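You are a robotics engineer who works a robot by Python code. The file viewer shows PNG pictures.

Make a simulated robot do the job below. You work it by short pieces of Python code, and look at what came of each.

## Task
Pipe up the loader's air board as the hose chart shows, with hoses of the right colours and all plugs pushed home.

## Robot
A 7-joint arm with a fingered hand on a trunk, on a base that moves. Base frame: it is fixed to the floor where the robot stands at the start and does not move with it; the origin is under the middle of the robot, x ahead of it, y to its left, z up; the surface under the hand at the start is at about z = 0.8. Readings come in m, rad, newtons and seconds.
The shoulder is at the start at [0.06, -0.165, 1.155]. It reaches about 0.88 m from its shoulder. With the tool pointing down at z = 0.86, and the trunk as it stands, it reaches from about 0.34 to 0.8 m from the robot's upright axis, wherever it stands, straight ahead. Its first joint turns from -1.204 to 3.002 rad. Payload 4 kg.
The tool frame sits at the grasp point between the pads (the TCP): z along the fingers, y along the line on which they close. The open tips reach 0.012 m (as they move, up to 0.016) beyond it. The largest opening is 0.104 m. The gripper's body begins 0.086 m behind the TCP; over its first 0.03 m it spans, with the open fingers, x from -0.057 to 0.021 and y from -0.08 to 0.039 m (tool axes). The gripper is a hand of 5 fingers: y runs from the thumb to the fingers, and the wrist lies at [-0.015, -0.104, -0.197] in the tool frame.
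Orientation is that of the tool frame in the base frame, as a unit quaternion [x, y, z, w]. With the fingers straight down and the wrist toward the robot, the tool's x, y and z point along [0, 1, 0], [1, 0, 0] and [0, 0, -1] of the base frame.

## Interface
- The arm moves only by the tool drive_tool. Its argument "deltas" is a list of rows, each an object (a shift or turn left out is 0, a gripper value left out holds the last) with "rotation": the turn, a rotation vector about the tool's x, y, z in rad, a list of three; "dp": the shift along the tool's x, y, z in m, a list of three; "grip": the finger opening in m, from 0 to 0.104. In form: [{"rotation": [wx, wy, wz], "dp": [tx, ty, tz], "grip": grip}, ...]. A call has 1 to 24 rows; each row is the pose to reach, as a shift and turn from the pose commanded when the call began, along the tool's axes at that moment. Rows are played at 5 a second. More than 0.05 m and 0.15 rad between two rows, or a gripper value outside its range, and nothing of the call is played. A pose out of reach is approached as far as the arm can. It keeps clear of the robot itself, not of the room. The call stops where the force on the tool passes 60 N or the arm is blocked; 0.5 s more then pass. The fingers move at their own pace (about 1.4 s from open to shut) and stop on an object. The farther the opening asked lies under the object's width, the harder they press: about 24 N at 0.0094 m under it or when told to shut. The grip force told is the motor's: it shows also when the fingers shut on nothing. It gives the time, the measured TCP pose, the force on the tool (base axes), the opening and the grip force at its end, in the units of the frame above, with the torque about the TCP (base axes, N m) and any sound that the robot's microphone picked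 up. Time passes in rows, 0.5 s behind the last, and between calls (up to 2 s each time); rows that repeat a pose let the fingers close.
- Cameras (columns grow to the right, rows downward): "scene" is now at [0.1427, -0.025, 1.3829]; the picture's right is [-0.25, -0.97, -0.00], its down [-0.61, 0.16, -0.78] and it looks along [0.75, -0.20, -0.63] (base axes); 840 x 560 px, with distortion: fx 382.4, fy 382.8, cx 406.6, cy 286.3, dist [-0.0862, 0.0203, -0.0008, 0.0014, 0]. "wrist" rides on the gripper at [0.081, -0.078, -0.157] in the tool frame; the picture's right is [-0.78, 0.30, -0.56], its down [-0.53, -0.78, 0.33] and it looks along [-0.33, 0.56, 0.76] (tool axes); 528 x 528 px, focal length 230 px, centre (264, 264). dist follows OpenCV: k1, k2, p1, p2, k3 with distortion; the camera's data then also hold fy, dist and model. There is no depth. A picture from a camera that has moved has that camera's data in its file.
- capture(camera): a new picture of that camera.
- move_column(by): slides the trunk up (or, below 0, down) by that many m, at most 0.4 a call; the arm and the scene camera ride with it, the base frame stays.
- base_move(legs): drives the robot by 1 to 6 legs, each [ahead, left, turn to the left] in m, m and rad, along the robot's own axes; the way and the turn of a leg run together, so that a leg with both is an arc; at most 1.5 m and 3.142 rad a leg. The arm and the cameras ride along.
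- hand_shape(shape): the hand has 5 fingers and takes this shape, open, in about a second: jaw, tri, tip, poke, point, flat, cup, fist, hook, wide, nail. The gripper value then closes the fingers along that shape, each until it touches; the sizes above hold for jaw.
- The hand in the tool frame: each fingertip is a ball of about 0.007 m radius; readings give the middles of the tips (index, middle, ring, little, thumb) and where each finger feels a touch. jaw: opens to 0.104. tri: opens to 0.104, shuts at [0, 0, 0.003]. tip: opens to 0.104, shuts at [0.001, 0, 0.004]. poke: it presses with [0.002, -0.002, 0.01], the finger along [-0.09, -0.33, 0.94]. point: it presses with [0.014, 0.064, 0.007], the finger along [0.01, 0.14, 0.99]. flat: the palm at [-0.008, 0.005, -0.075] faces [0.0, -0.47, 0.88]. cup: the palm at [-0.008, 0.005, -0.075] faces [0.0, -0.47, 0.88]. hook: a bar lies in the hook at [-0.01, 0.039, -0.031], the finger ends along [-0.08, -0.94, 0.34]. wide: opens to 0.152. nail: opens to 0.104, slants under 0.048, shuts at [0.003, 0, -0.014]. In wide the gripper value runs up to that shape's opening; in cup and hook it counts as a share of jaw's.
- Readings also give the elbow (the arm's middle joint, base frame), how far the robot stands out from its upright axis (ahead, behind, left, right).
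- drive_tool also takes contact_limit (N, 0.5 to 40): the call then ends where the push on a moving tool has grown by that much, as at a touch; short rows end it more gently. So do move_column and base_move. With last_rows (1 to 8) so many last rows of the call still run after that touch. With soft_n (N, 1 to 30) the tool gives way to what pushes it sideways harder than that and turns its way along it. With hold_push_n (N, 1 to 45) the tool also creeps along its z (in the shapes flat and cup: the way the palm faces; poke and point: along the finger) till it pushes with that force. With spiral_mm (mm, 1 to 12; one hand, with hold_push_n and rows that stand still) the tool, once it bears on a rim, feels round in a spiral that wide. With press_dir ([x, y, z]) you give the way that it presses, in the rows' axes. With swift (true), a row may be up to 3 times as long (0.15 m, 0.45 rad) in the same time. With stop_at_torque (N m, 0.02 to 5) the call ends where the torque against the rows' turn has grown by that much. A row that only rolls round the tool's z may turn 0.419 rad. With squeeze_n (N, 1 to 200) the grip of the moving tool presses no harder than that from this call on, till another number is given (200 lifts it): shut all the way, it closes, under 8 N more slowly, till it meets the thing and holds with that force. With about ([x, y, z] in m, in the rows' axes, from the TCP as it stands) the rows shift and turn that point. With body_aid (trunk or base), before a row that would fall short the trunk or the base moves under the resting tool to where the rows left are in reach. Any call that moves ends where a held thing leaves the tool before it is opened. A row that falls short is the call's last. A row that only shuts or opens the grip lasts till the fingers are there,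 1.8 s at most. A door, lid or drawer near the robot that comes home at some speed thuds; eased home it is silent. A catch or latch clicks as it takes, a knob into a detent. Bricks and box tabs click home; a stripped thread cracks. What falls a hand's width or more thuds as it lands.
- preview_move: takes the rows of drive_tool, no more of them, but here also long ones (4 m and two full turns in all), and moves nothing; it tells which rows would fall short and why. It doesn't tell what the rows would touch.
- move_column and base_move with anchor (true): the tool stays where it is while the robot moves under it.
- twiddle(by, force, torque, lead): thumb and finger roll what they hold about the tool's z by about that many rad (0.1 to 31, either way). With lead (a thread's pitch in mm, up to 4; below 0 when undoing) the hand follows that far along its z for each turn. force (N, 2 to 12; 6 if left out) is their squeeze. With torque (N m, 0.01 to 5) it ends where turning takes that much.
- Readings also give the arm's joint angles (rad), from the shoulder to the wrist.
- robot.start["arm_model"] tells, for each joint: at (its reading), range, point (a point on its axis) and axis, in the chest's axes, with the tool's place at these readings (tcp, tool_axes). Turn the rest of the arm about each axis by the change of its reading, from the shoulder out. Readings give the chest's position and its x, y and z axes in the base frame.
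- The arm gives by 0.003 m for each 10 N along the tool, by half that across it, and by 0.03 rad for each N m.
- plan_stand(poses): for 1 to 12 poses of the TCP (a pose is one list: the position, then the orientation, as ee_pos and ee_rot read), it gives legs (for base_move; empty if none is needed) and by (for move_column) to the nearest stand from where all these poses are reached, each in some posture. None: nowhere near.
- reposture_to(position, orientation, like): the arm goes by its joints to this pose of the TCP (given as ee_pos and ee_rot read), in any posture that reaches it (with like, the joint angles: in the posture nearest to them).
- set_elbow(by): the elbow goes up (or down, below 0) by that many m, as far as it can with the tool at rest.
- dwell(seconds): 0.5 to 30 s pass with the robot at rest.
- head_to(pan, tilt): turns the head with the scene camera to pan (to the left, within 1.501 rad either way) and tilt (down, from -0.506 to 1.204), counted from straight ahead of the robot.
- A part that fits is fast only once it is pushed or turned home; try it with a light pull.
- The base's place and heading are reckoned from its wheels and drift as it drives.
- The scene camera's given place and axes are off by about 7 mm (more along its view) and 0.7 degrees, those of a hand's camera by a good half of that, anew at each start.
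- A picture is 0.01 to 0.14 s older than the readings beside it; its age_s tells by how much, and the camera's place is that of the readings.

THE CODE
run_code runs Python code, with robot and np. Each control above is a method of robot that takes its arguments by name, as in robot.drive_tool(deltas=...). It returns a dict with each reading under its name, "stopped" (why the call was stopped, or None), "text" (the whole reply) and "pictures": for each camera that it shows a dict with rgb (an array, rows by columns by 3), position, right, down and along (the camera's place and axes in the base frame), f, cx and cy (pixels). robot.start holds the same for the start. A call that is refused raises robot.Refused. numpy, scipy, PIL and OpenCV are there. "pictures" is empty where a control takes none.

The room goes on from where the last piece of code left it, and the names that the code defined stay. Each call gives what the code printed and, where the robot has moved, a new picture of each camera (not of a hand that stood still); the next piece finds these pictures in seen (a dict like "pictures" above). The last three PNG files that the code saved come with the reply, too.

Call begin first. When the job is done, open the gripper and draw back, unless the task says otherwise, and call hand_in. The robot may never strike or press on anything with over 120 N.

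Request:
begin()

```text
The code runs in /workdir/runs/start0.
t: 0.0
ee_pos: [0.4584, 0.0598, 1.3085]
ee_rot: [0.707, 0.707, 0.0, -0.001]
ft_force: [-0.1, 0.4, 0.8]
torque: [0.03, 0.01, -0.02]
gripper_width: 0.104
grip_force: 0.0
shape: jaw
fingertips: [[0.0058, 0.0573, 0.003], [-0.0108, 0.0596, 0.0046], [-0.028, 0.0589, -0.0004], [-0.0432, 0.0576, -0.0188], [0.0004, -0.0595, 0.0019]]
joint angles: [2.201, 0.264, -1.234, 1.536, -1.6, 1.902, -1.878]
elbow: [0.3247, -0.2355, 1.3562]
trunk travel left (down, up): [-0.65, 0.26]
robot x, y, heading: [-0.0013, -0.0025, 0.003]
stands out: [0.535, 0.24, 0.24, 0.309]
chest position: [0.0034, -0.0013, 1.155]
chest axes: [[1.0, 0.0, -0.0024], [0.0, 1.0, 0.0013], [0.0024, -0.0013, 1.0]]
head pan, tilt: [-0.255, 0.674]
at 0 s; pictures: scene, wrist
```

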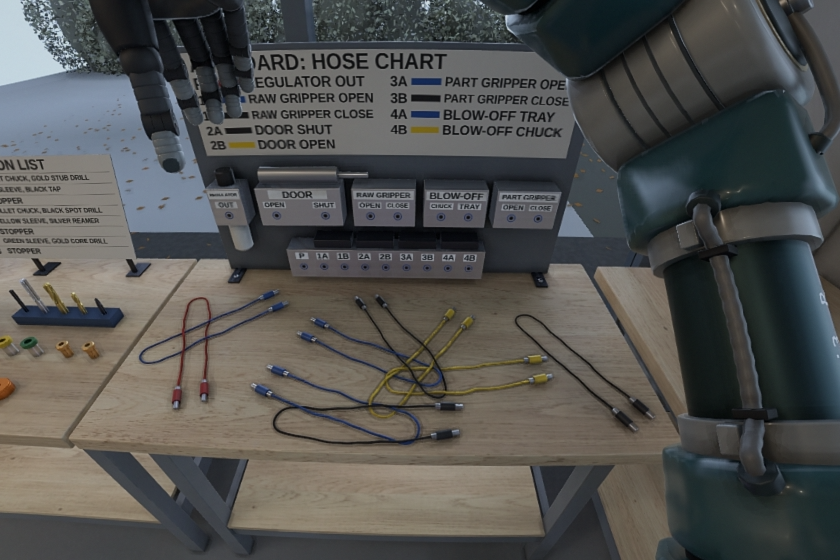

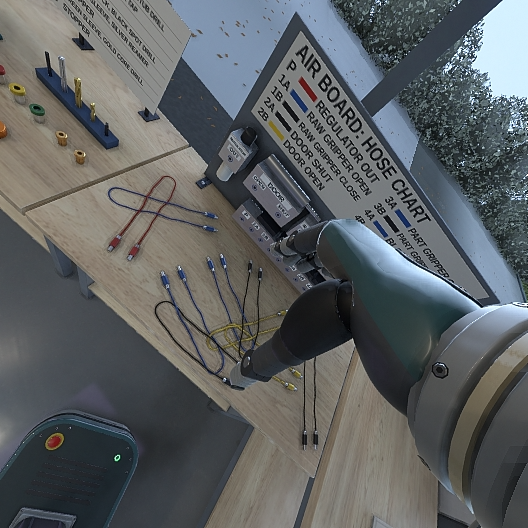

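```python
import numpy as np, cv2
from PIL import Image
s=robot.start
print(s.keys())
for k,v in s['pictures'].items():
    print(k,{a:(b if a!='rgb' else b.shape) for a,b in v.items()})
print(s['arm_model'])
im=Image.fromarray(s['pictures']['scene']['rgb'])
im.crop((180,30,620,300)).resize((1320,810),Image.LANCZOS).save('a.png')
im.crop((120,270,680,470)).resize((1680,600),Image.LANCZOS).save('b.png')
im=Image.fromarray(s['pictures']['wrist']['rgb'])
im.resize((1320,1320),Image.LANCZOS).save('c.png')
```

```text
dict_keys(['stopped', 'text', 't', 'ee_pos', 'ee_rot', 'ft_force', 'torque', 'gripper_width', 'grip_force', 'shape', 'fingertips', 'joint angles', 'elbow', 'trunk travel left (down, up)', 'robot x, y, heading', 'stands out', 'chest position', 'chest axes', 'head pan, tilt', 'pictures', 'arm_model'])
scene {'position': array([ 0.1427, -0.025 ,  1.3829]), 'right': array([-2.520e-01, -9.677e-01, -6.000e-04]), 'down': array([-0.6062,  0.1584, -0.7794]), 'along': array([ 0.7543, -0.196 , -0.6265]), 'f': 382.4, 'cx': 406.6, 'cy': 286.3, 'fy': 382.8, 'dist': array([-0.0862,  0.0203, -0.0008,  0.0014,  0.    ]), 'model': 'radial', 'age_s': 0.028, 'rgb': (560, 840, 3)}
wrist {'position': array([0.3823, 0.1407, 1.4644]), 'right': array([ 0.2978, -0.7773,  0.5543]), 'down': array([-0.7776, -0.5343, -0.3316]), 'along': array([ 0.5539, -0.3322, -0.7634]), 'f': 230.4, 'cx': 264.0, 'cy': 264.0, 'age_s': 0.04, 'rgb': (528, 528, 3)}
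{'at': [2.20103, 0.26389, -1.23412, 1.53589, -1.60012, 1.90223, -1.87728], 'range': [[-1.15192, 2.96706], [-0.40143, 2.56563], [-2.56563, 2.56563], [0.03491, 2.51327], [-2.86234, 2.86234], [-2.00713, 2.00713], [-3.00197, 3.00197]], 'point': [[0.0572, -0.0935, 0.0002], [0.0572, -0.1635, 0.0003], [0.1366, -0.1901, 0.0585], [0.322, -0.2337, 0.2027], [0.3407, -0.1472, 0.2579], [0.3473, 0.0491, 0.3515], [0.3805, 0.049, 0.3077]], 'axis': [[0.0, -1.0, 0.0013], [0.5913, -0.001, -0.8065], [0.7785, -0.2601, 0.5712], [-0.6276, -0.3179, 0.7107], [0.0304, 0.9021, 0.4304], [-0.7592, 0.3009, -0.5771], [0.6049, -0.0012, -0.7963]], 'slides': [False, False, False, False, False, False, False], 'tcp': [0.4525, 0.0638, 0.1547], 'tool_axes': [[0.0, 1.0, -0.0015], [1.0, 0.0, 0.0038], [0.0038, -0.0015, -1.0]]}
at 0 s; pictures: a.png, b.png, c.png
```

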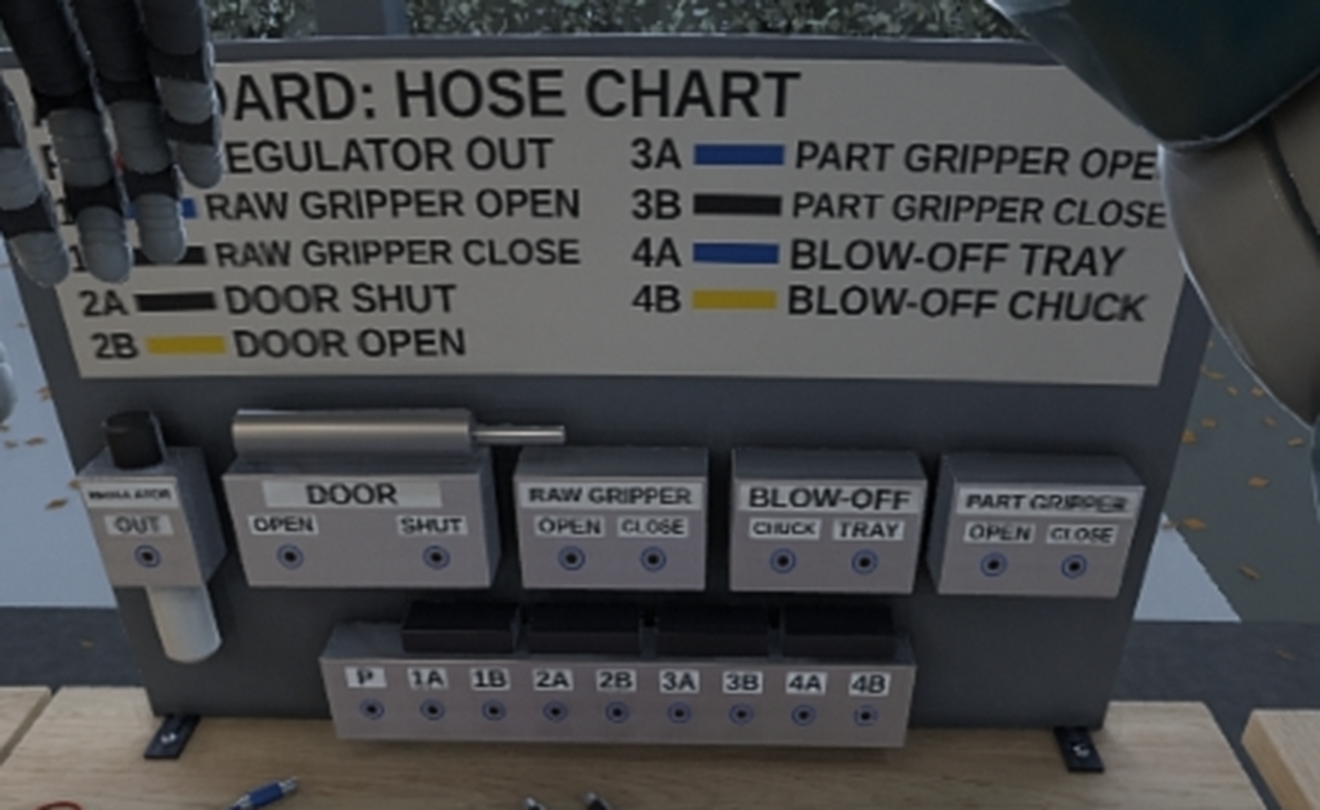

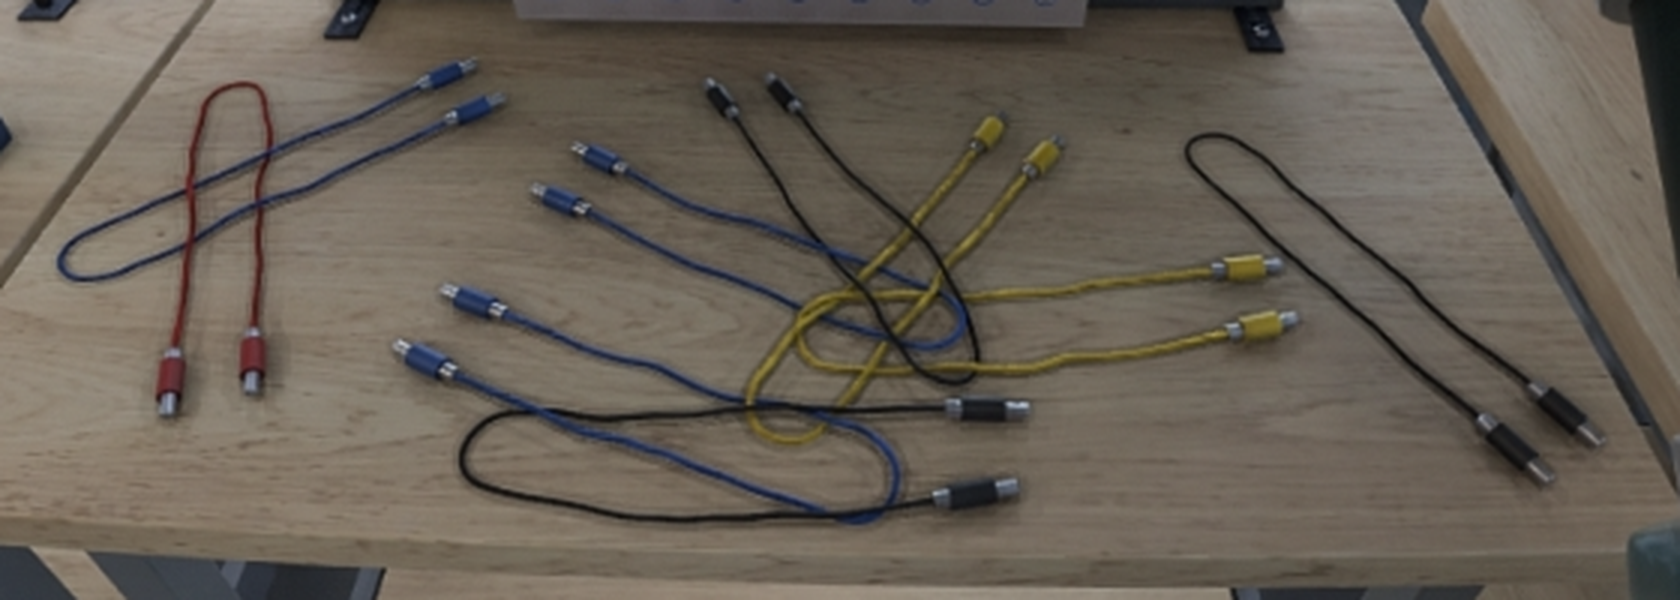

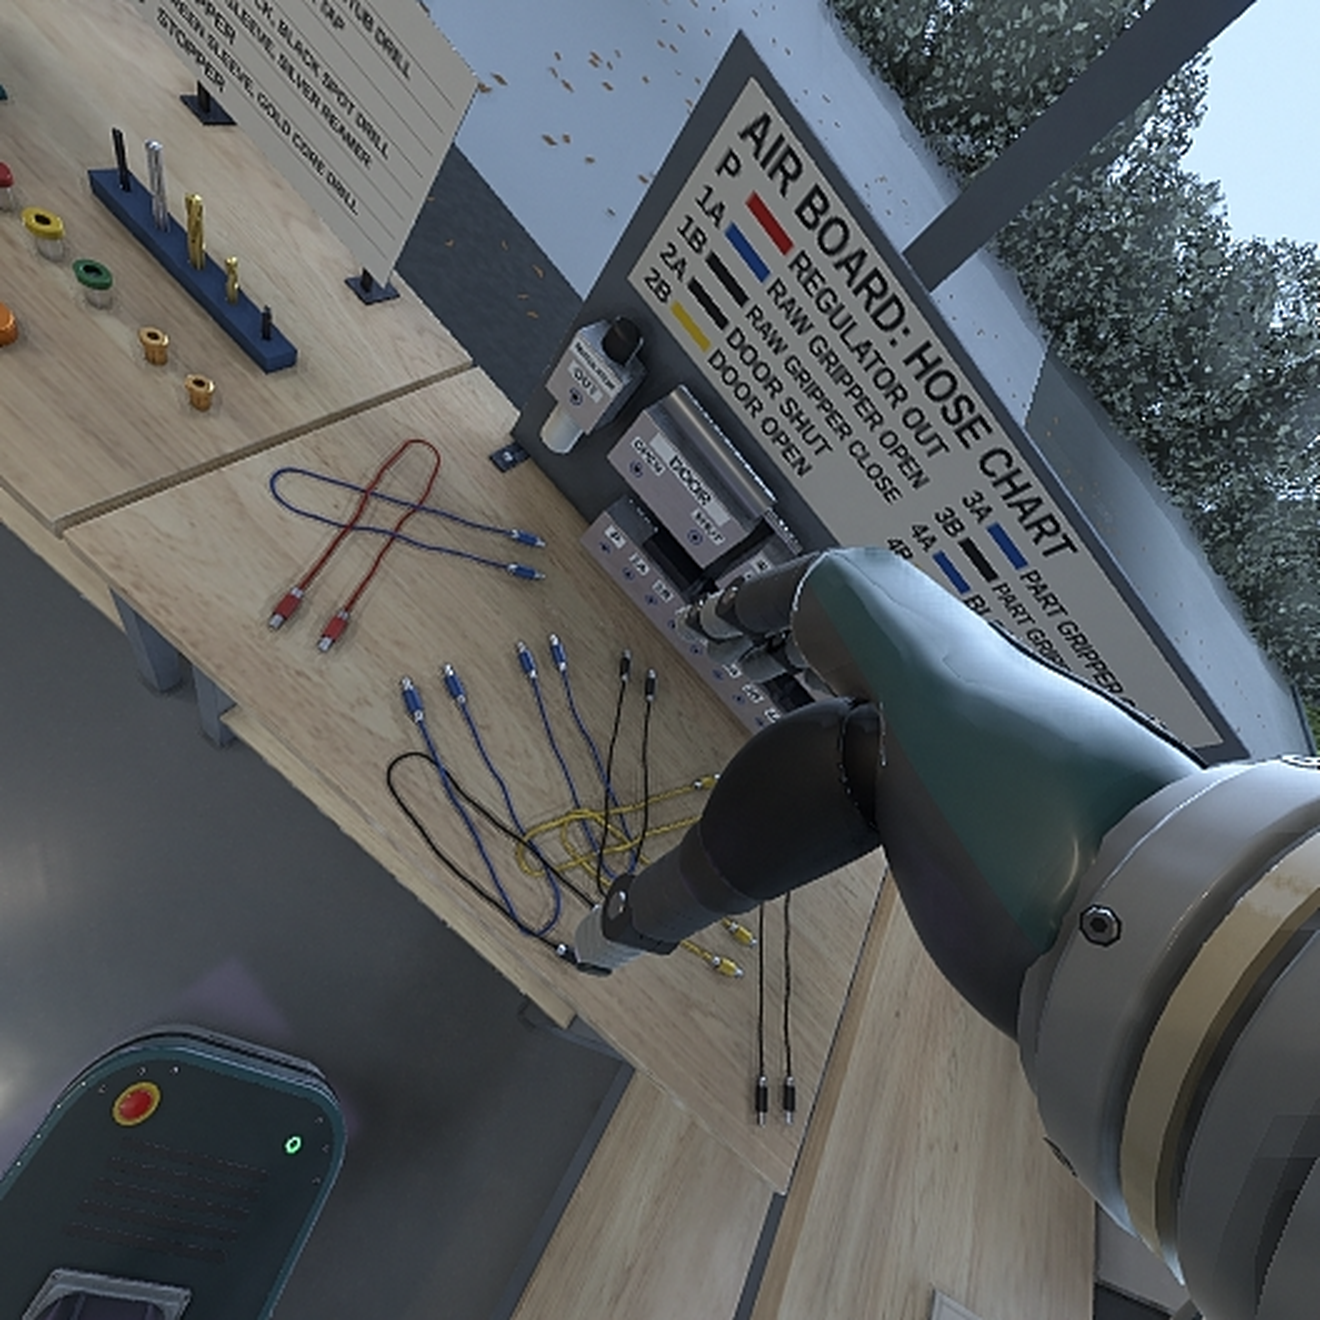

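```python
import time
from scipy.spatial.transform import Rotation as Rot
np.set_printoptions(precision=4,suppress=True,linewidth=150)
def camR(c): return np.array([c['right'],c['down'],c['along']]).T
def ray(c,uv):
    K=np.array([[c['f'],0,c['cx']],[0,c.get('fy',c['f']),c['cy']],[0,0,1.]])
    d=c.get('dist',None)
    if d is None: d=np.zeros(5)
    p=cv2.undistortPointsIter(np.array([[uv]],float),K,np.array(d,float),None,None,(3,50,1e-9))[0,0]
    v=camR(c)@np.array([p[0],p[1],1.]); return v/np.linalg.norm(v)
def proj(c,P):
    P=np.atleast_2d(P).astype(float)
    K=np.array([[c['f'],0,c['cx']],[0,c.get('fy',c['f']),c['cy']],[0,0,1.]])
    d=c.get('dist',None)
    if d is None: d=np.zeros(5)
    Q=(P-c['position'])@camR(c)
    return cv2.projectPoints(Q,np.zeros(3),np.zeros(3),K,np.array(d,float))[0][:,0]
def onz(c,uv,z):
    v=ray(c,uv); return c['position']+v*(z-c['position'][2])/v[2]
def tri(obs):
    A=np.zeros((3,3));b=np.zeros(3)
    for c,uv in obs:
        v=ray(c,uv);M=np.eye(3)-np.outer(v,v);A+=M;b+=M@c['position']
    P=np.linalg.solve(A,b)
    return P,[np.round(proj(c,P)[0]-uv,1) for c,uv in obs]
S0=s['pictures']['scene'];W0=s['pictures']['wrist']
a=lambda x,y:(180+x/3-0.33,30+y/3-0.33)
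b=lambda x,y:(120+x/3-0.33,270+y/3-0.33)
w=lambda x,y:(x/2.5-0.3,y/2.5-0.3)
for n,p,q in [('out',a(147,556),w(575,397)),('dopen',a(290,556),w(637,469)),('dshut',a(436,557),w(695,537)),('P',a(371,709),w(605,548)),('1A',a(432,709),w(628,574)),('1B',a(493,710),w(651,600)),
  ('red1',b(170,378),w(288,607)),('red2',b(252,355),w(334,630)),('bl',b(422,360),w(413,700)),('bk',b(1512,447),w(762,1100)),('bk2',b(1562,410),w(790,1100)),('chartTL',a(80,376),w(628,275)),('ch BR',a(1158,384),w(1150,770))]:
    print(n,*tri([(S0,p),(W0,q)]))
```

```text
out [0.9684 0.165  0.9888] [array([ 2.1, -2.2]), array([-2.3,  0. ])]
dopen [0.9387 0.0602 0.9888] [array([ 1.9, -2.3]), array([-2.2,  0.1])]
dshut [ 0.91   -0.0439  0.9876] [array([ 1.7, -2.3]), array([-2. ,  0.2])]
P [0.9265 0.0232 0.8529] [array([ 2. , -2.4]), array([-2.1,  0.1])]
1A [ 0.9143 -0.024   0.852 ] [array([ 1.7, -2.1]), array([-1.9,  0.1])]
1B [ 0.9003 -0.0712  0.8521] [array([ 1.7, -2.1]), array([-1.8,  0.1])]
red1 [0.6411 0.2795 0.8034] [array([ 3.1, -2.3]), array([-3., -0.])]
red2 [0.6432 0.2299 0.8078] [array([ 2.4, -1.9]), array([-2.3,  0. ])]
bl [0.6173 0.1244 0.8068] [array([ 2.9, -2.7]), array([-2.8,  0.2])]
bk [ 0.3905 -0.4769  0.8108] [array([ 1.6, -2. ]), array([-1.4, -0. ])]
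bk2 [ 0.4013 -0.5198  0.8141] [array([ 1.6, -1.9]), array([-1.4, -0. ])]
chartTL [1.0339 0.189  1.1059] [array([ 2.1, -2.5]), array([-2.6,  0.2])]
ch BR [ 0.7449 -0.4842  1.1984] [array([  5.9, -37.1]), array([-27.6,   9.1])]
at 0 s; pictures: none, as the robot has not moved
```

```python
def save(img,name,box=None,k=2):
    im=Image.fromarray(img)
    if box is not None: im=im.crop(box)
    im=im.resize((int(im.width*k),int(im.height*k)),Image.LANCZOS)
    if name: im.save(name)
    return im
r=robot.head_to(pan=0.15,tilt=0.2)
ims=[];ims2=[]
for sh in ['tri','tip','nail']:
    r=robot.hand_shape(shape=sh)
    print(sh,r['gripper_width'],r['fingertips'])
    for g in [0.035,0.014]:
        r=robot.drive_tool(deltas=[{'grip':g}])
        print(g,r['gripper_width'],r['fingertips'])
    print(r['pictures'].keys())
    c=robot.capture(camera='scene')['pictures']['scene'];ims.append(c['rgb'][60:460,200:640])
    c=robot.capture(camera='wrist')['pictures']['wrist'];ims2.append(c['rgb'][160:420,160:420])
print(r['text'])
save(np.hstack(ims),'a.png',k=1.3);save(np.hstack(ims2),'b.png',k=2)
```

```text
tri 0.1023 [[0.0082, 0.058, 0.0028], [-0.0091, 0.0591, 0.0041], [-0.0248, -0.0072, -0.0503], [-0.0376, -0.0094, -0.0567], [0.0006, -0.06, 0.0023]]
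0.035 0.0367 [[0.0095, 0.0253, 0.004], [-0.0091, 0.0251, 0.0046], [-0.0245, -0.0068, -0.0559], [-0.0358, -0.0078, -0.0618], [0.0005, -0.026, 0.0027]]
0.014 0.0132 [[0.0078, 0.0135, 0.0048], [-0.0078, 0.0139, 0.0032], [-0.0254, -0.0072, -0.0557], [-0.0358, -0.0078, -0.0618], [-0.0002, -0.0148, 0.0031]]
dict_keys([])
tip 0.0974 [[0.0014, 0.0569, 0.0035], [-0.0094, -0.0038, -0.0441], [-0.0254, -0.0072, -0.0557], [-0.0369, -0.0078, -0.0618], [0.0005, -0.0578, 0.0023]]
0.035 0.0342 [[0.0012, 0.023, 0.0039], [-0.0087, -0.004, -0.0465], [-0.0254, -0.0072, -0.0557], [-0.0359, -0.0083, -0.0609], [0.0, -0.0241, 0.003]]
0.014 0.0153 [[0.0006, 0.0145, 0.0044], [-0.0087, -0.004, -0.0465], [-0.0254, -0.0072, -0.0557], [-0.0358, -0.0078, -0.0616], [0.0002, -0.0156, 0.0029]]
dict_keys([])
nail 0.093 [[0.0004, 0.0585, 0.0017], [-0.0084, -0.0031, -0.0479], [-0.0254, -0.0072, -0.0557], [-0.0361, -0.0086, -0.0611], [-0.0001, -0.0581, 0.0015]]
0.035 0.0346 [[0.0019, 0.0246, -0.0138], [-0.0088, -0.0033, -0.0474], [-0.0254, -0.0072, -0.0557], [-0.0362, -0.008, -0.0617], [0.0024, -0.0252, -0.0149]]
0.014 0.0139 [[0.0032, 0.0141, -0.0146], [-0.0088, -0.0033, -0.0474], [-0.0254, -0.0072, -0.0557], [-0.0367, -0.008, -0.0623], [0.0023, -0.0151, -0.0151]]
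dict_keys([])
t: 14.6
ee_pos: [0.4586, 0.0622, 1.3085]
ee_rot: [0.707, 0.707, 0.0, -0.001]
ft_force: [0.3, -0.1, -0.8]
mean force: [-0.07, 0.07, 0.05]
torque: [-0.01, 0.0, 0.02]
gripper_width: 0.0139
grip_force: 0.0
shape: nail
fingertips: [[0.0032, 0.0141, -0.0146], [-0.0088, -0.0033, -0.0474], [-0.0254, -0.0072, -0.0557], [-0.0367, -0.008, -0.0623], [0.0023, -0.0151, -0.0151]]
joint angles: [2.203, 0.26, -1.232, 1.534, -1.597, 1.904, -1.873]
elbow: [0.3279, -0.2332, 1.3564]
joints allow a turn about the tool's z of: [1.222, -1.047]
trunk travel left (down, up): [-0.65, 0.26]
robot x, y, heading: [-0.0013, -0.0025, 0.003]
stands out: [0.515, 0.24, 0.24, 0.308]
chest position: [0.0034, -0.0012, 1.155]
chest axes: [[1.0, 0.0, -0.0024], [0.0, 1.0, 0.0012], [0.0024, -0.0012, 1.0]]
head pan, tilt: [0.15, 0.202]
at 15 s; pictures: scene, wrist, a.png, b.png
```

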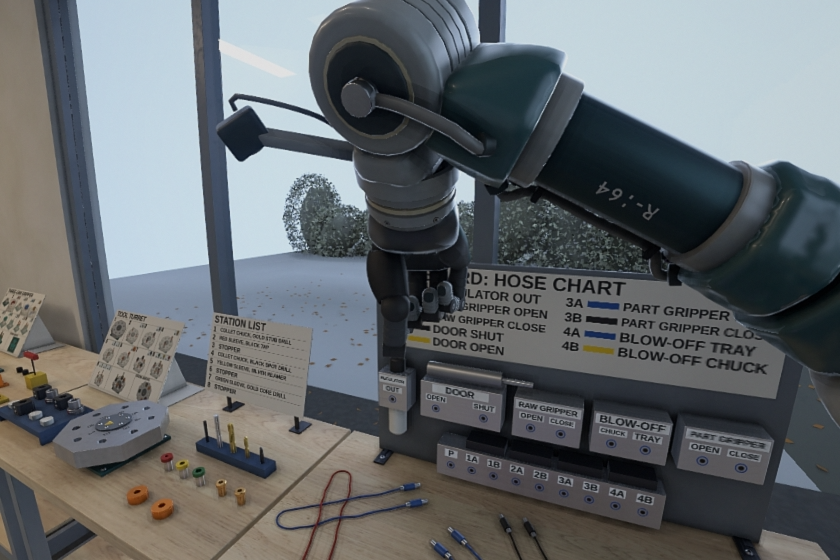

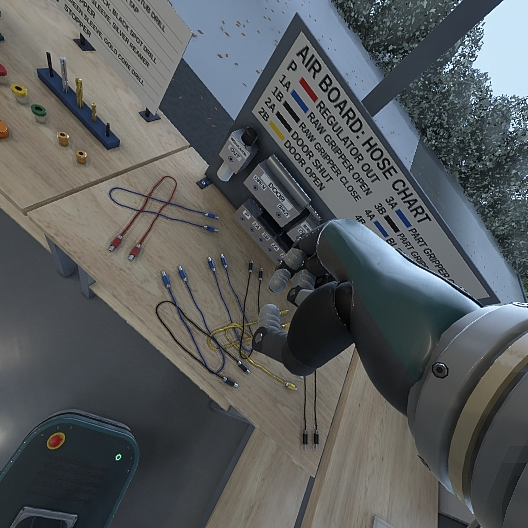

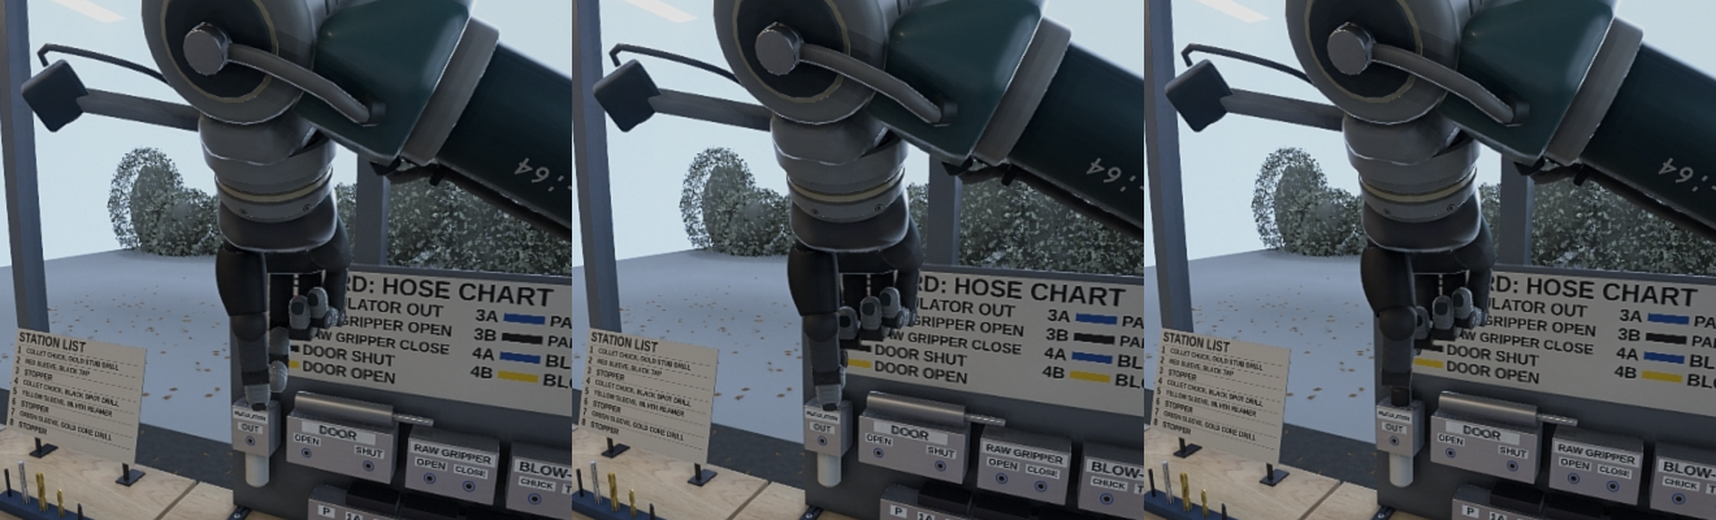

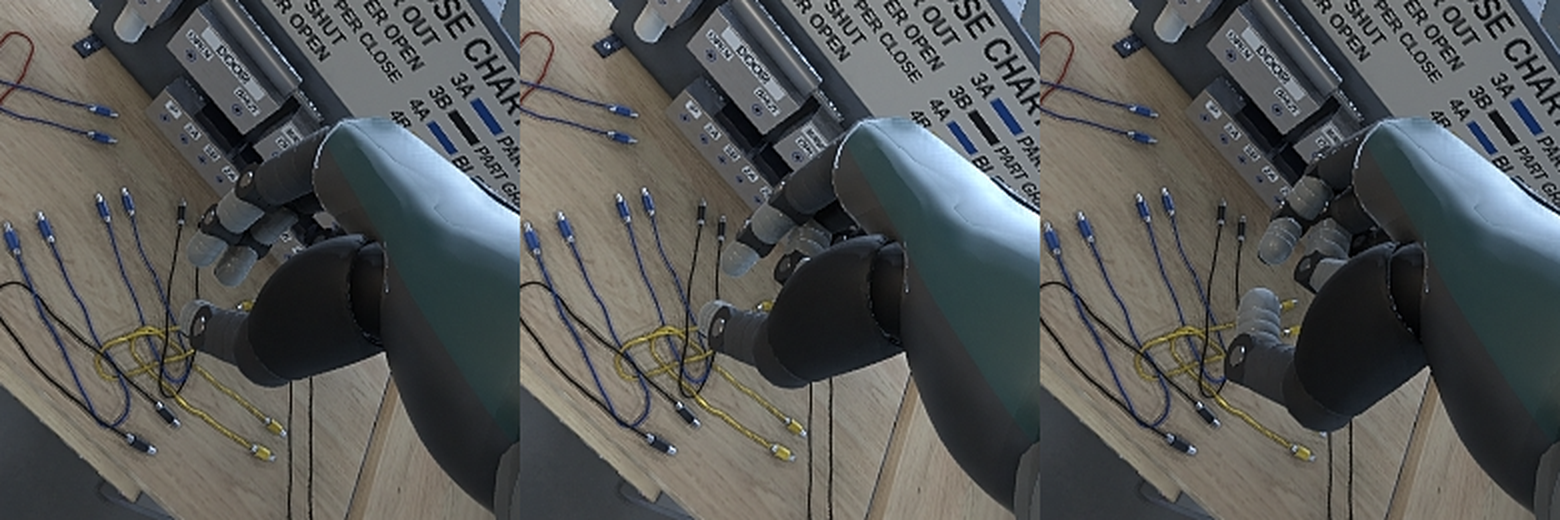

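```python
th=-0.268
n0=np.array([np.cos(th),np.sin(th),0]);l0=np.array([-np.sin(th),np.cos(th),0])
def B0(P): return np.array([P@n0,P@l0,P[2]])
for nme,uv in [('FL',(70,440)),('FR',(660,456)),('BL',(198,259)),('BR',(582,264)),('red1',b(170,378)),('red2',b(252,355)),('b1a',b(445,75)),('b1b',b(475,108)),('b2a',b(597,157)),('b2b',b(560,200)),('b3a',b(472,300)),('b3b',b(422,360)),('k1a',b(720,97)),('k1b',b(783,92)),('y1a',b(990,130)),('y1b',b(1043,155)),('y2a',b(1246,267)),('y2b',b(1260,325)),('k2a',b(983,410)),('k2b',b(972,493)),('k3a',b(1512,447)),('k3b',b(1562,410))]:
    print(nme,B0(onz(S0,uv,0.807)))
def plen(pts): 
    P=np.array([onz(S0,b(*p),0.805) for p in pts]);return np.linalg.norm(np.diff(P,axis=0),axis=1).sum()
print('red',plen([(175,350),(190,230),(195,130),(215,92),(245,84),(268,130),(258,220),(255,328)]))
print('k3',plen([(1480,415),(1330,285),(1195,170),(1190,140),(1230,138),(1340,225),(1530,385)]))
print('b1',plen([(420,85),(270,155),(90,235),(62,265),(90,278),(250,208),(445,122)]))
print('k2',plen([(945,408),(700,410),(510,412),(465,450),(490,490),(650,518),(820,517),(935,498)]))
AM=s['arm_model'];q0=np.array(AM['at']);AX=np.array(AM['axis']);AX/=np.linalg.norm(AX,axis=1)[:,None];PT=np.array(AM['point']);RG=np.array(AM['range'])
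T0R=np.array(AM['tool_axes']).T;T0p=np.array(AM['tcp'])
print(T0R)
def fk(q):
    R=np.eye(3);t=np.zeros(3);pts=[];axs=[]
    for i in range(7):
        pts.append(R@PT[i]+t);axs.append(R@AX[i])
        Ri=Rot.from_rotvec(AX[i]*(q[i]-q0[i])).as_matrix()
        t=R@(PT[i]-Ri@PT[i])+t;R=R@Ri
    return R@T0p+t,R@T0R,np.array(pts),np.array(axs)
p,R,pts,axs=fk(np.zeros(7));print(p,R,pts,axs,sep='\n')
```

```text
FL [0.4396 0.5863 0.807 ]
FR [ 0.4325 -0.3867  0.807 ]
BL [0.9714 0.5927 0.807 ]
BR [ 0.9598 -0.4374  0.807 ]
red1 [0.5364 0.4403 0.807 ]
red2 [0.5554 0.3955 0.807 ]
b1a [0.8247 0.3516 0.807 ]
b1b [0.7862 0.3166 0.807 ]
b2a [0.7348 0.2124 0.807 ]
b2b [0.6917 0.2303 0.807 ]
b3a [0.6028 0.2684 0.807 ]
b3b [0.5559 0.287  0.807 ]
k1a [0.8018 0.1303 0.807 ]
k1b [0.8083 0.0825 0.807 ]
y1a [ 0.7675 -0.073   0.807 ]
y1b [ 0.7414 -0.1094  0.807 ]
y2a [ 0.6369 -0.2315  0.807 ]
y2b [ 0.5898 -0.229   0.807 ]
k2a [ 0.5282 -0.0517  0.807 ]
k2b [ 0.4752 -0.0422  0.807 ]
k3a [ 0.5014 -0.3546  0.807 ]
k3b [ 0.5255 -0.3954  0.807 ]
red 0.546567343998765
k3 0.5587686832997334
b1 0.55935229485262
k2 0.5671467908416686
[[ 0.      1.      0.0038]
 [ 1.      0.     -0.0015]
 [-0.0015  0.0038 -1.    ]]
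[ 0.0243 -0.1497 -0.8801]
[[-0.0002  0.8001 -0.5998]
 [ 1.     -0.0006 -0.0011]
 [-0.0012 -0.5998 -0.8001]]
[[ 0.0572 -0.0935  0.0002]
 [ 0.0572 -0.1635  0.0003]
 [ 0.0574 -0.1637 -0.1017]
 [ 0.0781 -0.164  -0.3397]
 [ 0.0583 -0.1641 -0.4421]
 [ 0.0589 -0.1644 -0.6597]
 [ 0.0591 -0.1646 -0.7146]]
[[ 0.     -1.      0.0013]
 [-1.      0.     -0.0024]
 [ 0.0025 -0.0013 -1.    ]
 [ 0.0001 -1.      0.0013]
 [ 0.0025 -0.0013 -1.    ]
 [ 0.0001 -1.      0.0013]
 [ 0.0025 -0.0012 -1.    ]]
at 15 s; pictures: none, as the robot has not moved
```

```python
def toolR(psi,a,roll=0.0):
    # plug nose heading psi (horizontal); tool tilted by a; roll about plug axis
    f=np.array([np.cos(psi),np.sin(psi),0]);d=np.array([0,0,-1.]);y=np.cross(d,f)
    x=np.cos(a)*f-np.sin(a)*d;z=np.sin(a)*f+np.cos(a)*d
    R=np.array([x,y,z]).T
    return Rot.from_rotvec(f*roll).as_matrix()@R
def ik(p,R,q,it=60,null=0.0):
    q=np.array(q,float)
    for _ in range(it):
        pp,RR,pts,axs=fk(q)
        e=np.r_[p-pp,0.25*Rot.from_matrix(R@RR.T).as_rotvec()]
        if np.linalg.norm(e)<3e-4: break
        J=np.vstack([np.cross(axs,pp-pts).T,0.25*axs.T])
        dq=J.T@np.linalg.solve(J@J.T+1e-4*np.eye(6),e)
        m=np.abs(dq).max()
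        if m>0.4:dq*=0.4/m
        q=np.clip(q+dq,RG[:,0],RG[:,1])
    return q,np.linalg.norm(e)
SH=np.array([0.0572,-0.1635,0.0003])
def ik_all(p,R,n=24,seed=0):
    rng=np.random.default_rng(seed);out=[]
    for k in range(n):
        q,e=ik(p,R,rng.uniform(RG[:,0],RG[:,1]),it=40)
        if e<1e-3: out.append(q)
    return out
def marg(q): return np.minimum(q-RG[:,0],RG[:,1]-q).min()
A=np.radians(35)
t0=time.time()
for name,pos in [('low',[0.72,-0.1,0.852]),('low',[0.72,-0.35,0.852]),('low',[0.72,0.1,0.852]),('up',[0.72,-0.1,0.988]),('up',[0.72,-0.35,0.988])]:
  for zc in [1.155,1.3]:
    sol=ik_all(np.array(pos)-[0,0,zc],toolR(0,A),n=12)
    sol.sort(key=lambda q:-marg(q))
    print(name,pos,zc,len(sol))
    for q in sol[:3]: print('    ',np.round(q,2),round(marg(q),2),np.round(fk(q)[2][3]+[0,0,zc],2))
print(time.time()-t0)
```

```text
low [0.72, -0.1, 0.852] 1.155 3
     [ 1.7   0.07 -2.39  1.11 -1.9   1.27 -0.13] 0.17 [ 0.4  -0.17  1.18]
     [ 1.46  0.22 -1.89  1.11  0.81 -1.52  2.85] 0.15 [ 0.39 -0.22  1.11]
     [ 1.15  0.22 -1.29  1.11 -2.86  1.69 -0.57] 0.0 [ 0.37 -0.22  1.02]
low [0.72, -0.1, 0.852] 1.3 1
     [ 1.03  0.06 -1.47  0.68 -2.86  1.34 -0.42] 0.0 [ 0.35 -0.16  1.13]
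low [0.72, -0.35, 0.852] 1.155 6
     [ 0.71  0.31 -0.21  1.22 -0.31 -1.39  1.82] 0.62 [ 0.29 -0.27  0.92]
     [ 1.77 -0.21  2.52  1.22 -0.57  0.19 -0.61] 0.05 [ 0.39 -0.1   1.21]
     [ 1.61 -0.36  2.15  1.22 -2.28 -0.23  1.4 ] 0.04 [ 0.38 -0.06  1.16]
low [0.72, -0.35, 0.852] 1.3 5
     [ 0.72  0.37 -0.58  0.84 -0.2  -1.08  2.21] 0.78 [ 0.28 -0.28  1.07]
     [ 1.37 -0.14  2.41  0.84 -0.58  0.25 -0.41] 0.16 [ 0.39 -0.13  1.22]
     [ 1.12 -0.27  1.7   0.84 -2.08 -0.33  1.7 ] 0.13 [ 0.36 -0.09  1.15]
low [0.72, 0.1, 0.852] 1.155 0
low [0.72, 0.1, 0.852] 1.3 0
up [0.72, -0.1, 0.988] 1.155 4
     [ 1.93  0.15 -2.27  1.22 -1.83  1.41 -0.29] 0.3 [ 0.38 -0.2   1.26]
     [ 1.81  0.22 -2.05  1.22  1.13 -1.54  2.81] 0.19 [ 0.38 -0.22  1.23]
     [ 1.29  0.23 -1.12  1.22 -2.86  1.9  -0.75] 0.0 [ 0.38 -0.22  1.07]
up [0.72, -0.1, 0.988] 1.3 3
     [ 1.68  0.06 -2.4   1.09 -1.91  1.26 -0.13] 0.17 [ 0.4  -0.17  1.32]
     [ 1.44  0.21 -1.88  1.09  0.79 -1.51  2.85] 0.15 [ 0.39 -0.22  1.25]
     [ 1.14  0.22 -1.3   1.09 -2.86  1.67 -0.56] 0.0 [ 0.37 -0.22  1.17]
up [0.72, -0.35, 0.988] 1.155 6
     [ 2.01  0.63 -2.42  1.33  1.15 -1.14  2.63] 0.15 [ 0.32 -0.35  1.26]
     [ 2.06  0.58 -2.54  1.33 -1.92  1.07 -0.48] 0.03 [ 0.32 -0.34  1.28]
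     [ 1.17 -0.38  0.93  1.33  1.92  1.07 -2.09] 0.02 [ 0.36 -0.05  1.04]
up [0.72, -0.35, 0.988] 1.3 6
     [ 0.71  0.31 -0.21  1.21 -0.32 -1.37  1.83] 0.64 [ 0.28 -0.26  1.07]
     [ 1.75 -0.21  2.51  1.21 -0.58  0.19 -0.58] 0.05 [ 0.39 -0.1   1.34]
     [ 1.58 -0.36  2.14  1.21 -2.27 -0.23  1.4 ] 0.04 [ 0.38 -0.06  1.29]
2.5711402893066406
at 15 s; pictures: none, as the robot has not moved
```

```python
def cost(q):
    m=np.minimum(q-RG[:,0],RG[:,1]-q)
    return np.sum(1/(m+0.08)**2)
def nullopt(p,R,q,steps=6):
    for _ in range(steps):
        pp,RR,pts,axs=fk(q)
        J=np.vstack([np.cross(axs,pp-pts).T,0.25*axs.T])
        v=np.linalg.svd(J)[2][-1]
        best=(cost(q),q)
        for sg in (0.08,-0.08):
            q2,e=ik(p,R,np.clip(q+sg*v,RG[:,0],RG[:,1]),it=8)
            if e<1e-3 and cost(q2)<best[0]:best=(cost(q2),q2)
        if best[1] is q:break
        q=best[1]
    return q
qn=np.array([0.72,0.37,-0.58,0.84,-0.2,-1.08,2.21])
qf=np.array([0.72,0.37,-0.58,0.84,2.8,1.08,-0.93])
qg=np.array([0.72,0.37,-0.58,0.84,-2.8,1.08,-0.93])
for zc in [1.25]:
 for pos in [[0.45,-0.15,0.81],[0.45,-0.4,0.81],[0.45,0.05,0.81]]:
  print(pos,zc)
  for psi in range(-180,180,30):
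    sol=ik_all(np.array(pos)-[0,0,zc],toolR(np.radians(psi),A),n=14)
    sol=[nullopt(np.array(pos)-[0,0,zc],toolR(np.radians(psi),A),q,8) for q in sol]
    sol.sort(key=cost)
    o=''
    for sg in (-1,1):
        ss=[q for q in sol if q[5]*sg>0]
        if ss: q=ss[0];o+=f' | {np.round(q,1)} m{marg(q):.2f} ez{fk(q)[2][3][2]+zc:.2f}'
        else: o+=' | -'
    print(psi,o)
```

```text
[0.45, -0.15, 0.81] 1.25
-180  | [ 1.   0.6 -1.4  1.   2.1 -1.5 -1.2] m0.52 ez1.10 | [ 0.9  0.6 -1.2  1.  -1.2  1.6  2. ] m0.43 ez1.07
-150  | [ 1.3 -0.3  2.3  0.8 -2.1 -1.7 -2.3] m0.13 ez1.16 | [ 1.4 -0.3  2.4  0.8  1.   1.7  0.8] m0.14 ez1.17
-120  | [ 1.4 -0.4  2.5  0.8 -2.5 -1.6 -2.5] m0.04 ez1.18 | [ 1.3  0.2 -2.1  0.8 -1.   1.7  1.2] m0.28 ez1.15
-90  | - | [ 1.3  0.2 -2.2  1.1 -1.2  1.7  1.1] m0.29 ez1.16
-60  | - | [ 0.3 -0.4 -0.   1.4  1.9  2.  -0.4] m0.00 ez0.95
-30  | [ 0.  -0.2 -0.3  1.7 -1.  -1.8  2.4] m0.18 ez0.92 | [ 1.4  0.3 -2.2  1.7 -2.   1.7  0.8] m0.27 ez1.17
0  | [ 1.2  0.5 -2.2  1.9  0.6 -1.8 -2.7] m0.22 ez1.14 | [-0.2 -0.  -0.3  1.9  2.3  1.5 -1.1] m0.36 ez0.91
30  | [ 0.5  0.9 -1.4  2.1 -0.2 -1.5  2.7] m0.35 ez1.05 | [-0.3  0.1 -0.2  2.1  2.7  1.1 -1.6] m0.21 ez0.92
60  | - | [-0.3 -0.2  0.2  2.1 -2.8  1.  -2.8] m0.01 ez0.92
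90  | [ 1.2  1.1 -2.   1.9 -0.4 -0.3  2.5] m0.46 ez1.18 | [ 0.2  1.  -0.8  1.9 -2.3  0.4 -2.2] m0.54 ez1.07
120  | [ 0.4  1.  -0.8  1.6  1.8 -0.7 -0.3] m0.91 ez1.06 | [ 1.1  1.1 -1.9  1.6 -0.5  0.4  2.4] m0.65 ez1.17
150  | [ 0.6  0.8 -1.   1.3  1.9 -1.2 -0.8] m0.80 ez1.06 | [ 1.   0.9 -1.6  1.3 -0.8  1.   2.2] m0.78 ez1.12
[0.45, -0.4, 0.81] 1.25
-180  | - | -
-150  | - | -
-120  | [ 1.3  0.1  2.3  0.6 -2.5 -1.6 -2.9] m0.12 ez1.14 | [1.2 0.  2.1 0.6 0.7 1.7 0.2] m0.34 ez1.13
-90  | [ 1.2  0.7 -1.8  1.1  1.4 -1.8 -2.5] m0.19 ez1.14 | [ 1.3  0.7 -2.1  1.1 -1.6  1.7  0.7] m0.31 ez1.17
-60  | [ 1.3  0.8 -2.   1.5  1.1 -1.7 -2.6] m0.30 ez1.17 | [ 0.3 -0.1  0.4  1.5  2.   1.7 -0.8] m0.25 ez0.94
-30  | [ 1.3  0.9 -2.2  1.8  0.7 -1.5 -2.8] m0.25 ez1.19 | [ 1.5 -0.3  2.5  1.8 -1.8  0.2  1.3] m0.04 ez1.22
0  | [ 1.4 -0.3  2.5  1.9  0.3 -0.7 -1.1] m0.11 ez1.20 | [-0.1 -0.   0.5  1.9  2.7  1.  -1.7] m0.12 ez0.91
30  | [ 1.3 -0.2  2.3  1.9 -0.1 -1.2 -1.2] m0.24 ez1.14 | -
60  | [-0.1  1.4 -0.6  1.7 -0.4 -0.1  2.6] m0.42 ez1.18 | [ 0.   1.4 -0.8  1.7  2.5  0.1 -0.2] m0.38 ez1.19
90  | [-0.1  1.2 -0.3  1.3  2.2 -0.7 -0.6] m0.64 ez1.11 | [ 0.6  1.4 -1.4  1.3 -0.2  0.5  2.1] m0.88 ez1.18
120  | [ 0.4  1.  -0.4  0.9  2.  -1.3 -0.9] m0.66 ez1.07 | [ 0.8  1.1 -1.3  0.9 -0.5  1.1  2. ] m0.87 ez1.14
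150  | [ 0.9  0.7 -0.9  0.2  1.9 -1.8 -1.5] m0.20 ez1.10 | [ 0.9  0.7 -1.1  0.2 -1.1  1.7  1.6] m0.20 ez1.10
[0.45, 0.05, 0.81] 1.25
-180  | [ 0.9  0.3 -1.3  1.   1.9 -1.4 -0.9] m0.65 ez1.06 | [ 0.9  0.3 -1.3  1.  -1.2  1.4  2.2] m0.65 ez1.06
-150  | - | [ 1.2 -0.1 -2.1  0.5 -0.6  1.6  1.6] m0.31 ez1.12
-120  | - | -
-90  | - | -
-60  | - | -
-30  | - | [ 1.3 -0.3 -2.2  1.2 -1.8  1.8  0.7] m0.14 ez1.14
0  | - | [ 1.3 -0.1 -2.2  1.5 -2.2  1.8  0.5] m0.23 ez1.15
30  | [ 1.4  0.  -2.3  1.8  0.6 -1.6 -2.8] m0.19 ez1.17 | [-0.1 -0.1 -0.7  1.8  2.3  1.4 -1.2] m0.31 ez0.91
60  | [ 0.9  0.5 -1.8  1.9 -0.1 -1.3  2.6] m0.43 ez1.06 | [-0.1  0.  -0.5  1.9  2.7  1.  -1.8] m0.12 ez0.91
90  | [ 1.2  0.6 -2.1  1.9 -0.1 -0.7  2.5] m0.48 ez1.14 | [-0.1  0.1 -0.4  1.9 -2.8  1.  -2.6] m0.04 ez0.91
120  | [ 1.3  0.6 -2.2  1.7  0.1 -0.1  2. ] m0.41 ez1.17 | [ 0.9  0.7 -1.5  1.7 -2.   0.4 -2.5] m0.48 ez1.07
150  | [ 0.9  0.5 -1.4  1.4  1.9 -0.8 -0.4] m0.94 ez1.07 | -
at 15 s; pictures: none, as the robot has not moved
```

```python
robot.hand_shape(shape='tip')
ims=[]
for pan,tilt in [(0.8,1.1),(-0.27,1.2),(-1.4,0.9)]:
    robot.head_to(pan=pan,tilt=tilt)
    c=robot.capture(camera='scene')['pictures']['scene'];ims.append(c)
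save(np.hstack([c['rgb'] for c in ims]),'a.png',k=0.75)
robot.head_to(pan=-0.0,tilt=0.7)
```

```text
at 25 s; pictures: scene, wrist, a.png
```

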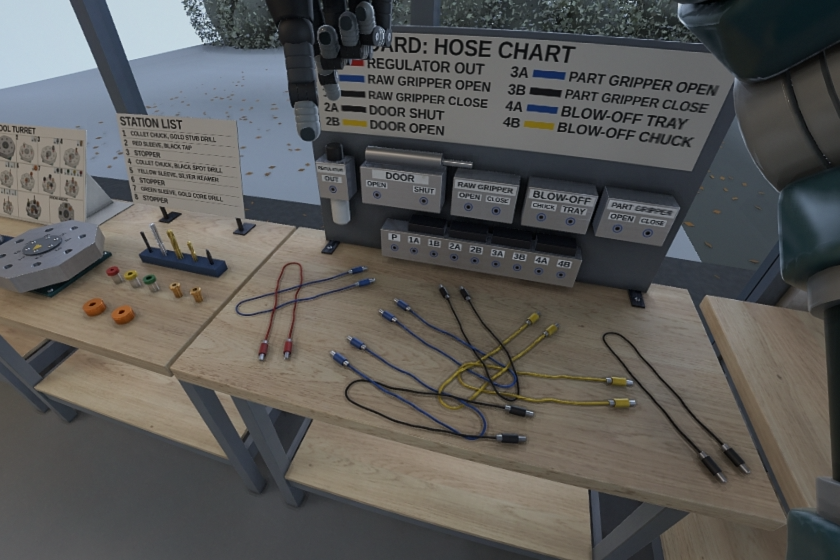

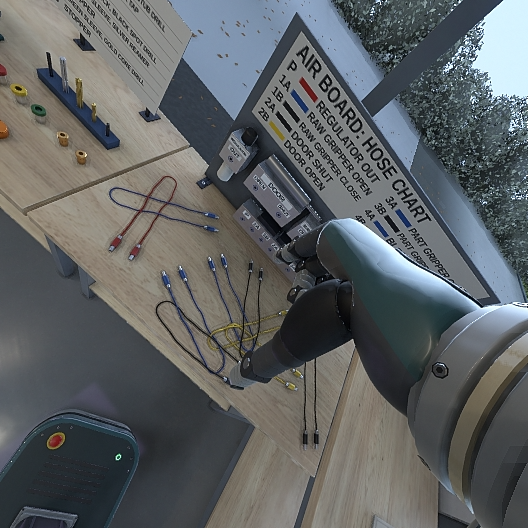

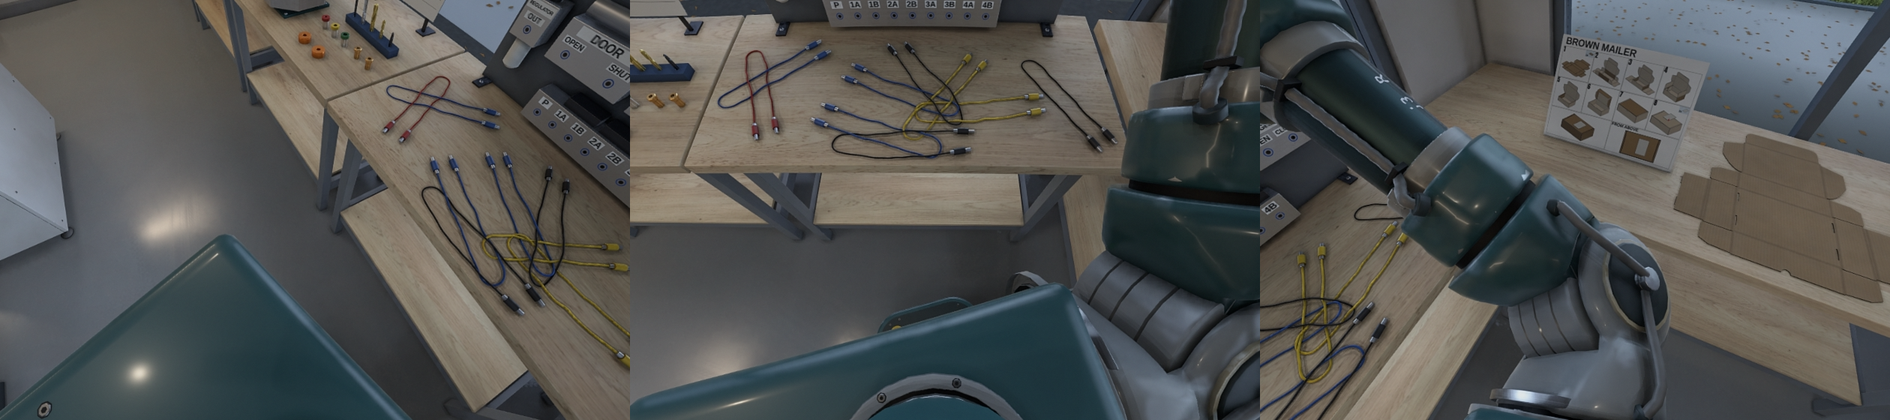

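```python
ST={'r':None}
def upd(r):
    ST['r']=r;return r
def pose():
    r=ST['r'];return np.array(r['ee_pos']),Rot.from_quat(r['ee_rot']).as_matrix()
def brief(r=None):
    r=r or ST['r']
    skip=('ee_rot','shape','elbow','joints allow','trunk travel','robot x','stands out','chest','head pan')
    print(' | '.join(x for x in r['text'].split('\n') if not x.startswith(skip)))
def rows_to(way,dp=0.04,dr=0.12):
    p0,R0=pose();rows=[];pa,Ra=p0,R0
    for p,R in way:
        if R is None:R=Ra
        p=np.array(p,float)
        rv=Rot.from_matrix(Ra.T@R).as_rotvec()
        n=max(1,int(np.ceil(max(np.linalg.norm(p-pa)/dp,np.linalg.norm(rv)/dr))))
        for i in range(1,n+1):
            rows.append((pa+(p-pa)*i/n,Ra@Rot.from_rotvec(rv*i/n).as_matrix()))
        pa,Ra=p,R
    return rows
def rel(rows,grip=None):
    p0,R0=pose();out=[]
    for p,R in rows:
        d={'dp':(R0.T@(p-p0)).tolist(),'rotation':Rot.from_matrix(R0.T@R).as_rotvec().tolist()}
        if grip is not None:d['grip']=grip
        out.append(d)
    return out
def path(way,dp=0.04,dr=0.12,grip=None,**kw):
    rows=rows_to(way,dp,dr)
    while rows:
        ch,rows=rows[:22],rows[22:]
        r=upd(robot.drive_tool(deltas=rel(ch,grip),**kw))
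        if r['stopped']:
            print('STOPPED:',r['stopped']);return False
        p,R=pose();e=np.linalg.norm(p-ch[-1][0]);er=np.linalg.norm(Rot.from_matrix(R.T@ch[-1][1]).as_rotvec())
        if e>0.01 or er>0.05:
            print('SHORT',round(e,4),round(er,3));brief();return False
    return True
def go(p,R=None,**kw): return path([(p,R)],**kw)
def prev(way):
    r=robot.preview_move(deltas=rel(way));return r['text']
def cap(cam): return robot.capture(camera=cam)['pictures'][cam]
r=upd(robot.move_column(by=0.1))
r=upd(robot.base_move(legs=[[0,0,-0.271],[0.12,0.2,0]]))
print(r['text'])
upd(robot.head_to(pan=-0.15,tilt=0.75));print(ST['r']['ee_rot'])
```

```text
t: 31.2
ee_pos: [0.6339, 0.1193, 1.4083]
ee_rot: [0.792, 0.61, -0.002, 0.001]
ft_force: [0.0, 0.4, -0.5]
torque: [-0.05, 0.02, -0.05]
gripper_width: 0.0953
grip_force: 0.0
shape: tip
fingertips: [[0.0001, 0.0541, 0.0035], [-0.0088, -0.0033, -0.0474], [-0.0254, -0.0072, -0.0557], [-0.0367, -0.008, -0.0623], [-0.0002, -0.0587, 0.0018]]
joint angles: [2.208, 0.262, -1.232, 1.538, -1.593, 1.906, -1.873]
elbow: [0.4249, -0.1402, 1.4582]
trunk travel left (down, up): [-0.749, 0.161]
robot x, y, heading: [0.1737, 0.1725, -0.261]
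stands out: [0.522, 0.24, 0.24, 0.303]
chest position: [0.1784, 0.1736, 1.2542]
chest axes: [[0.9666, -0.2561, -0.0046], [0.2561, 0.9667, -0.0026], [0.0051, 0.0014, 1.0]]
head pan, tilt: [0.0, 0.7]
[0.792, 0.61, 0.0, -0.002]
at 33 s; pictures: scene, wrist
```

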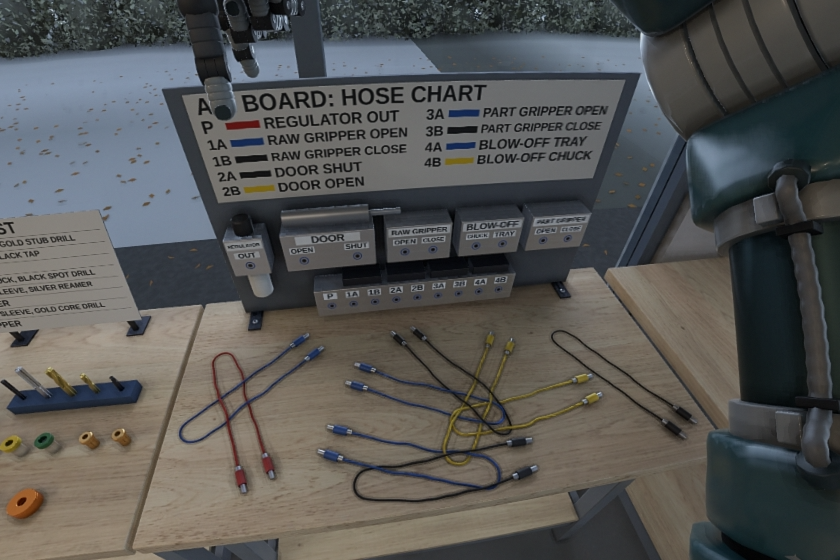

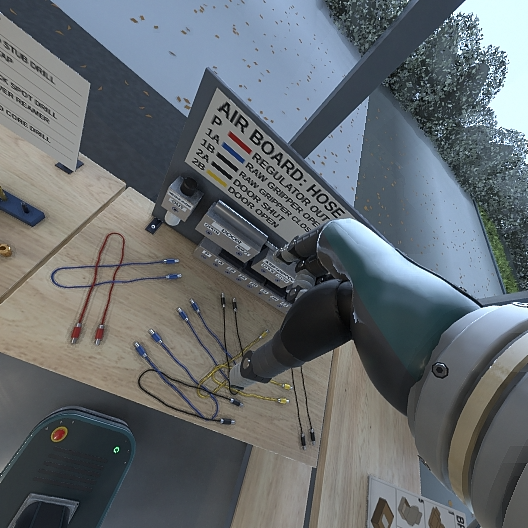

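```python
def W(n,l,z): return n*n0+l*l0+np.array([0,0,z])
way=[(W(0.62,0.1,1.2),toolR(th+np.radians(45),np.radians(18))),(W(0.68,0.0,1.0),toolR(th,A))]
print(prev(way))
```

```text
every row is in reach
fingertips at the last pose, as now bent (base frame): [[0.643, -0.235, 0.997], [0.623, -0.169, 1.034], [0.607, -0.161, 1.031], [0.594, -0.157, 1.03], [0.672, -0.126, 0.999]]
at 35 s; pictures: scene, wrist
```

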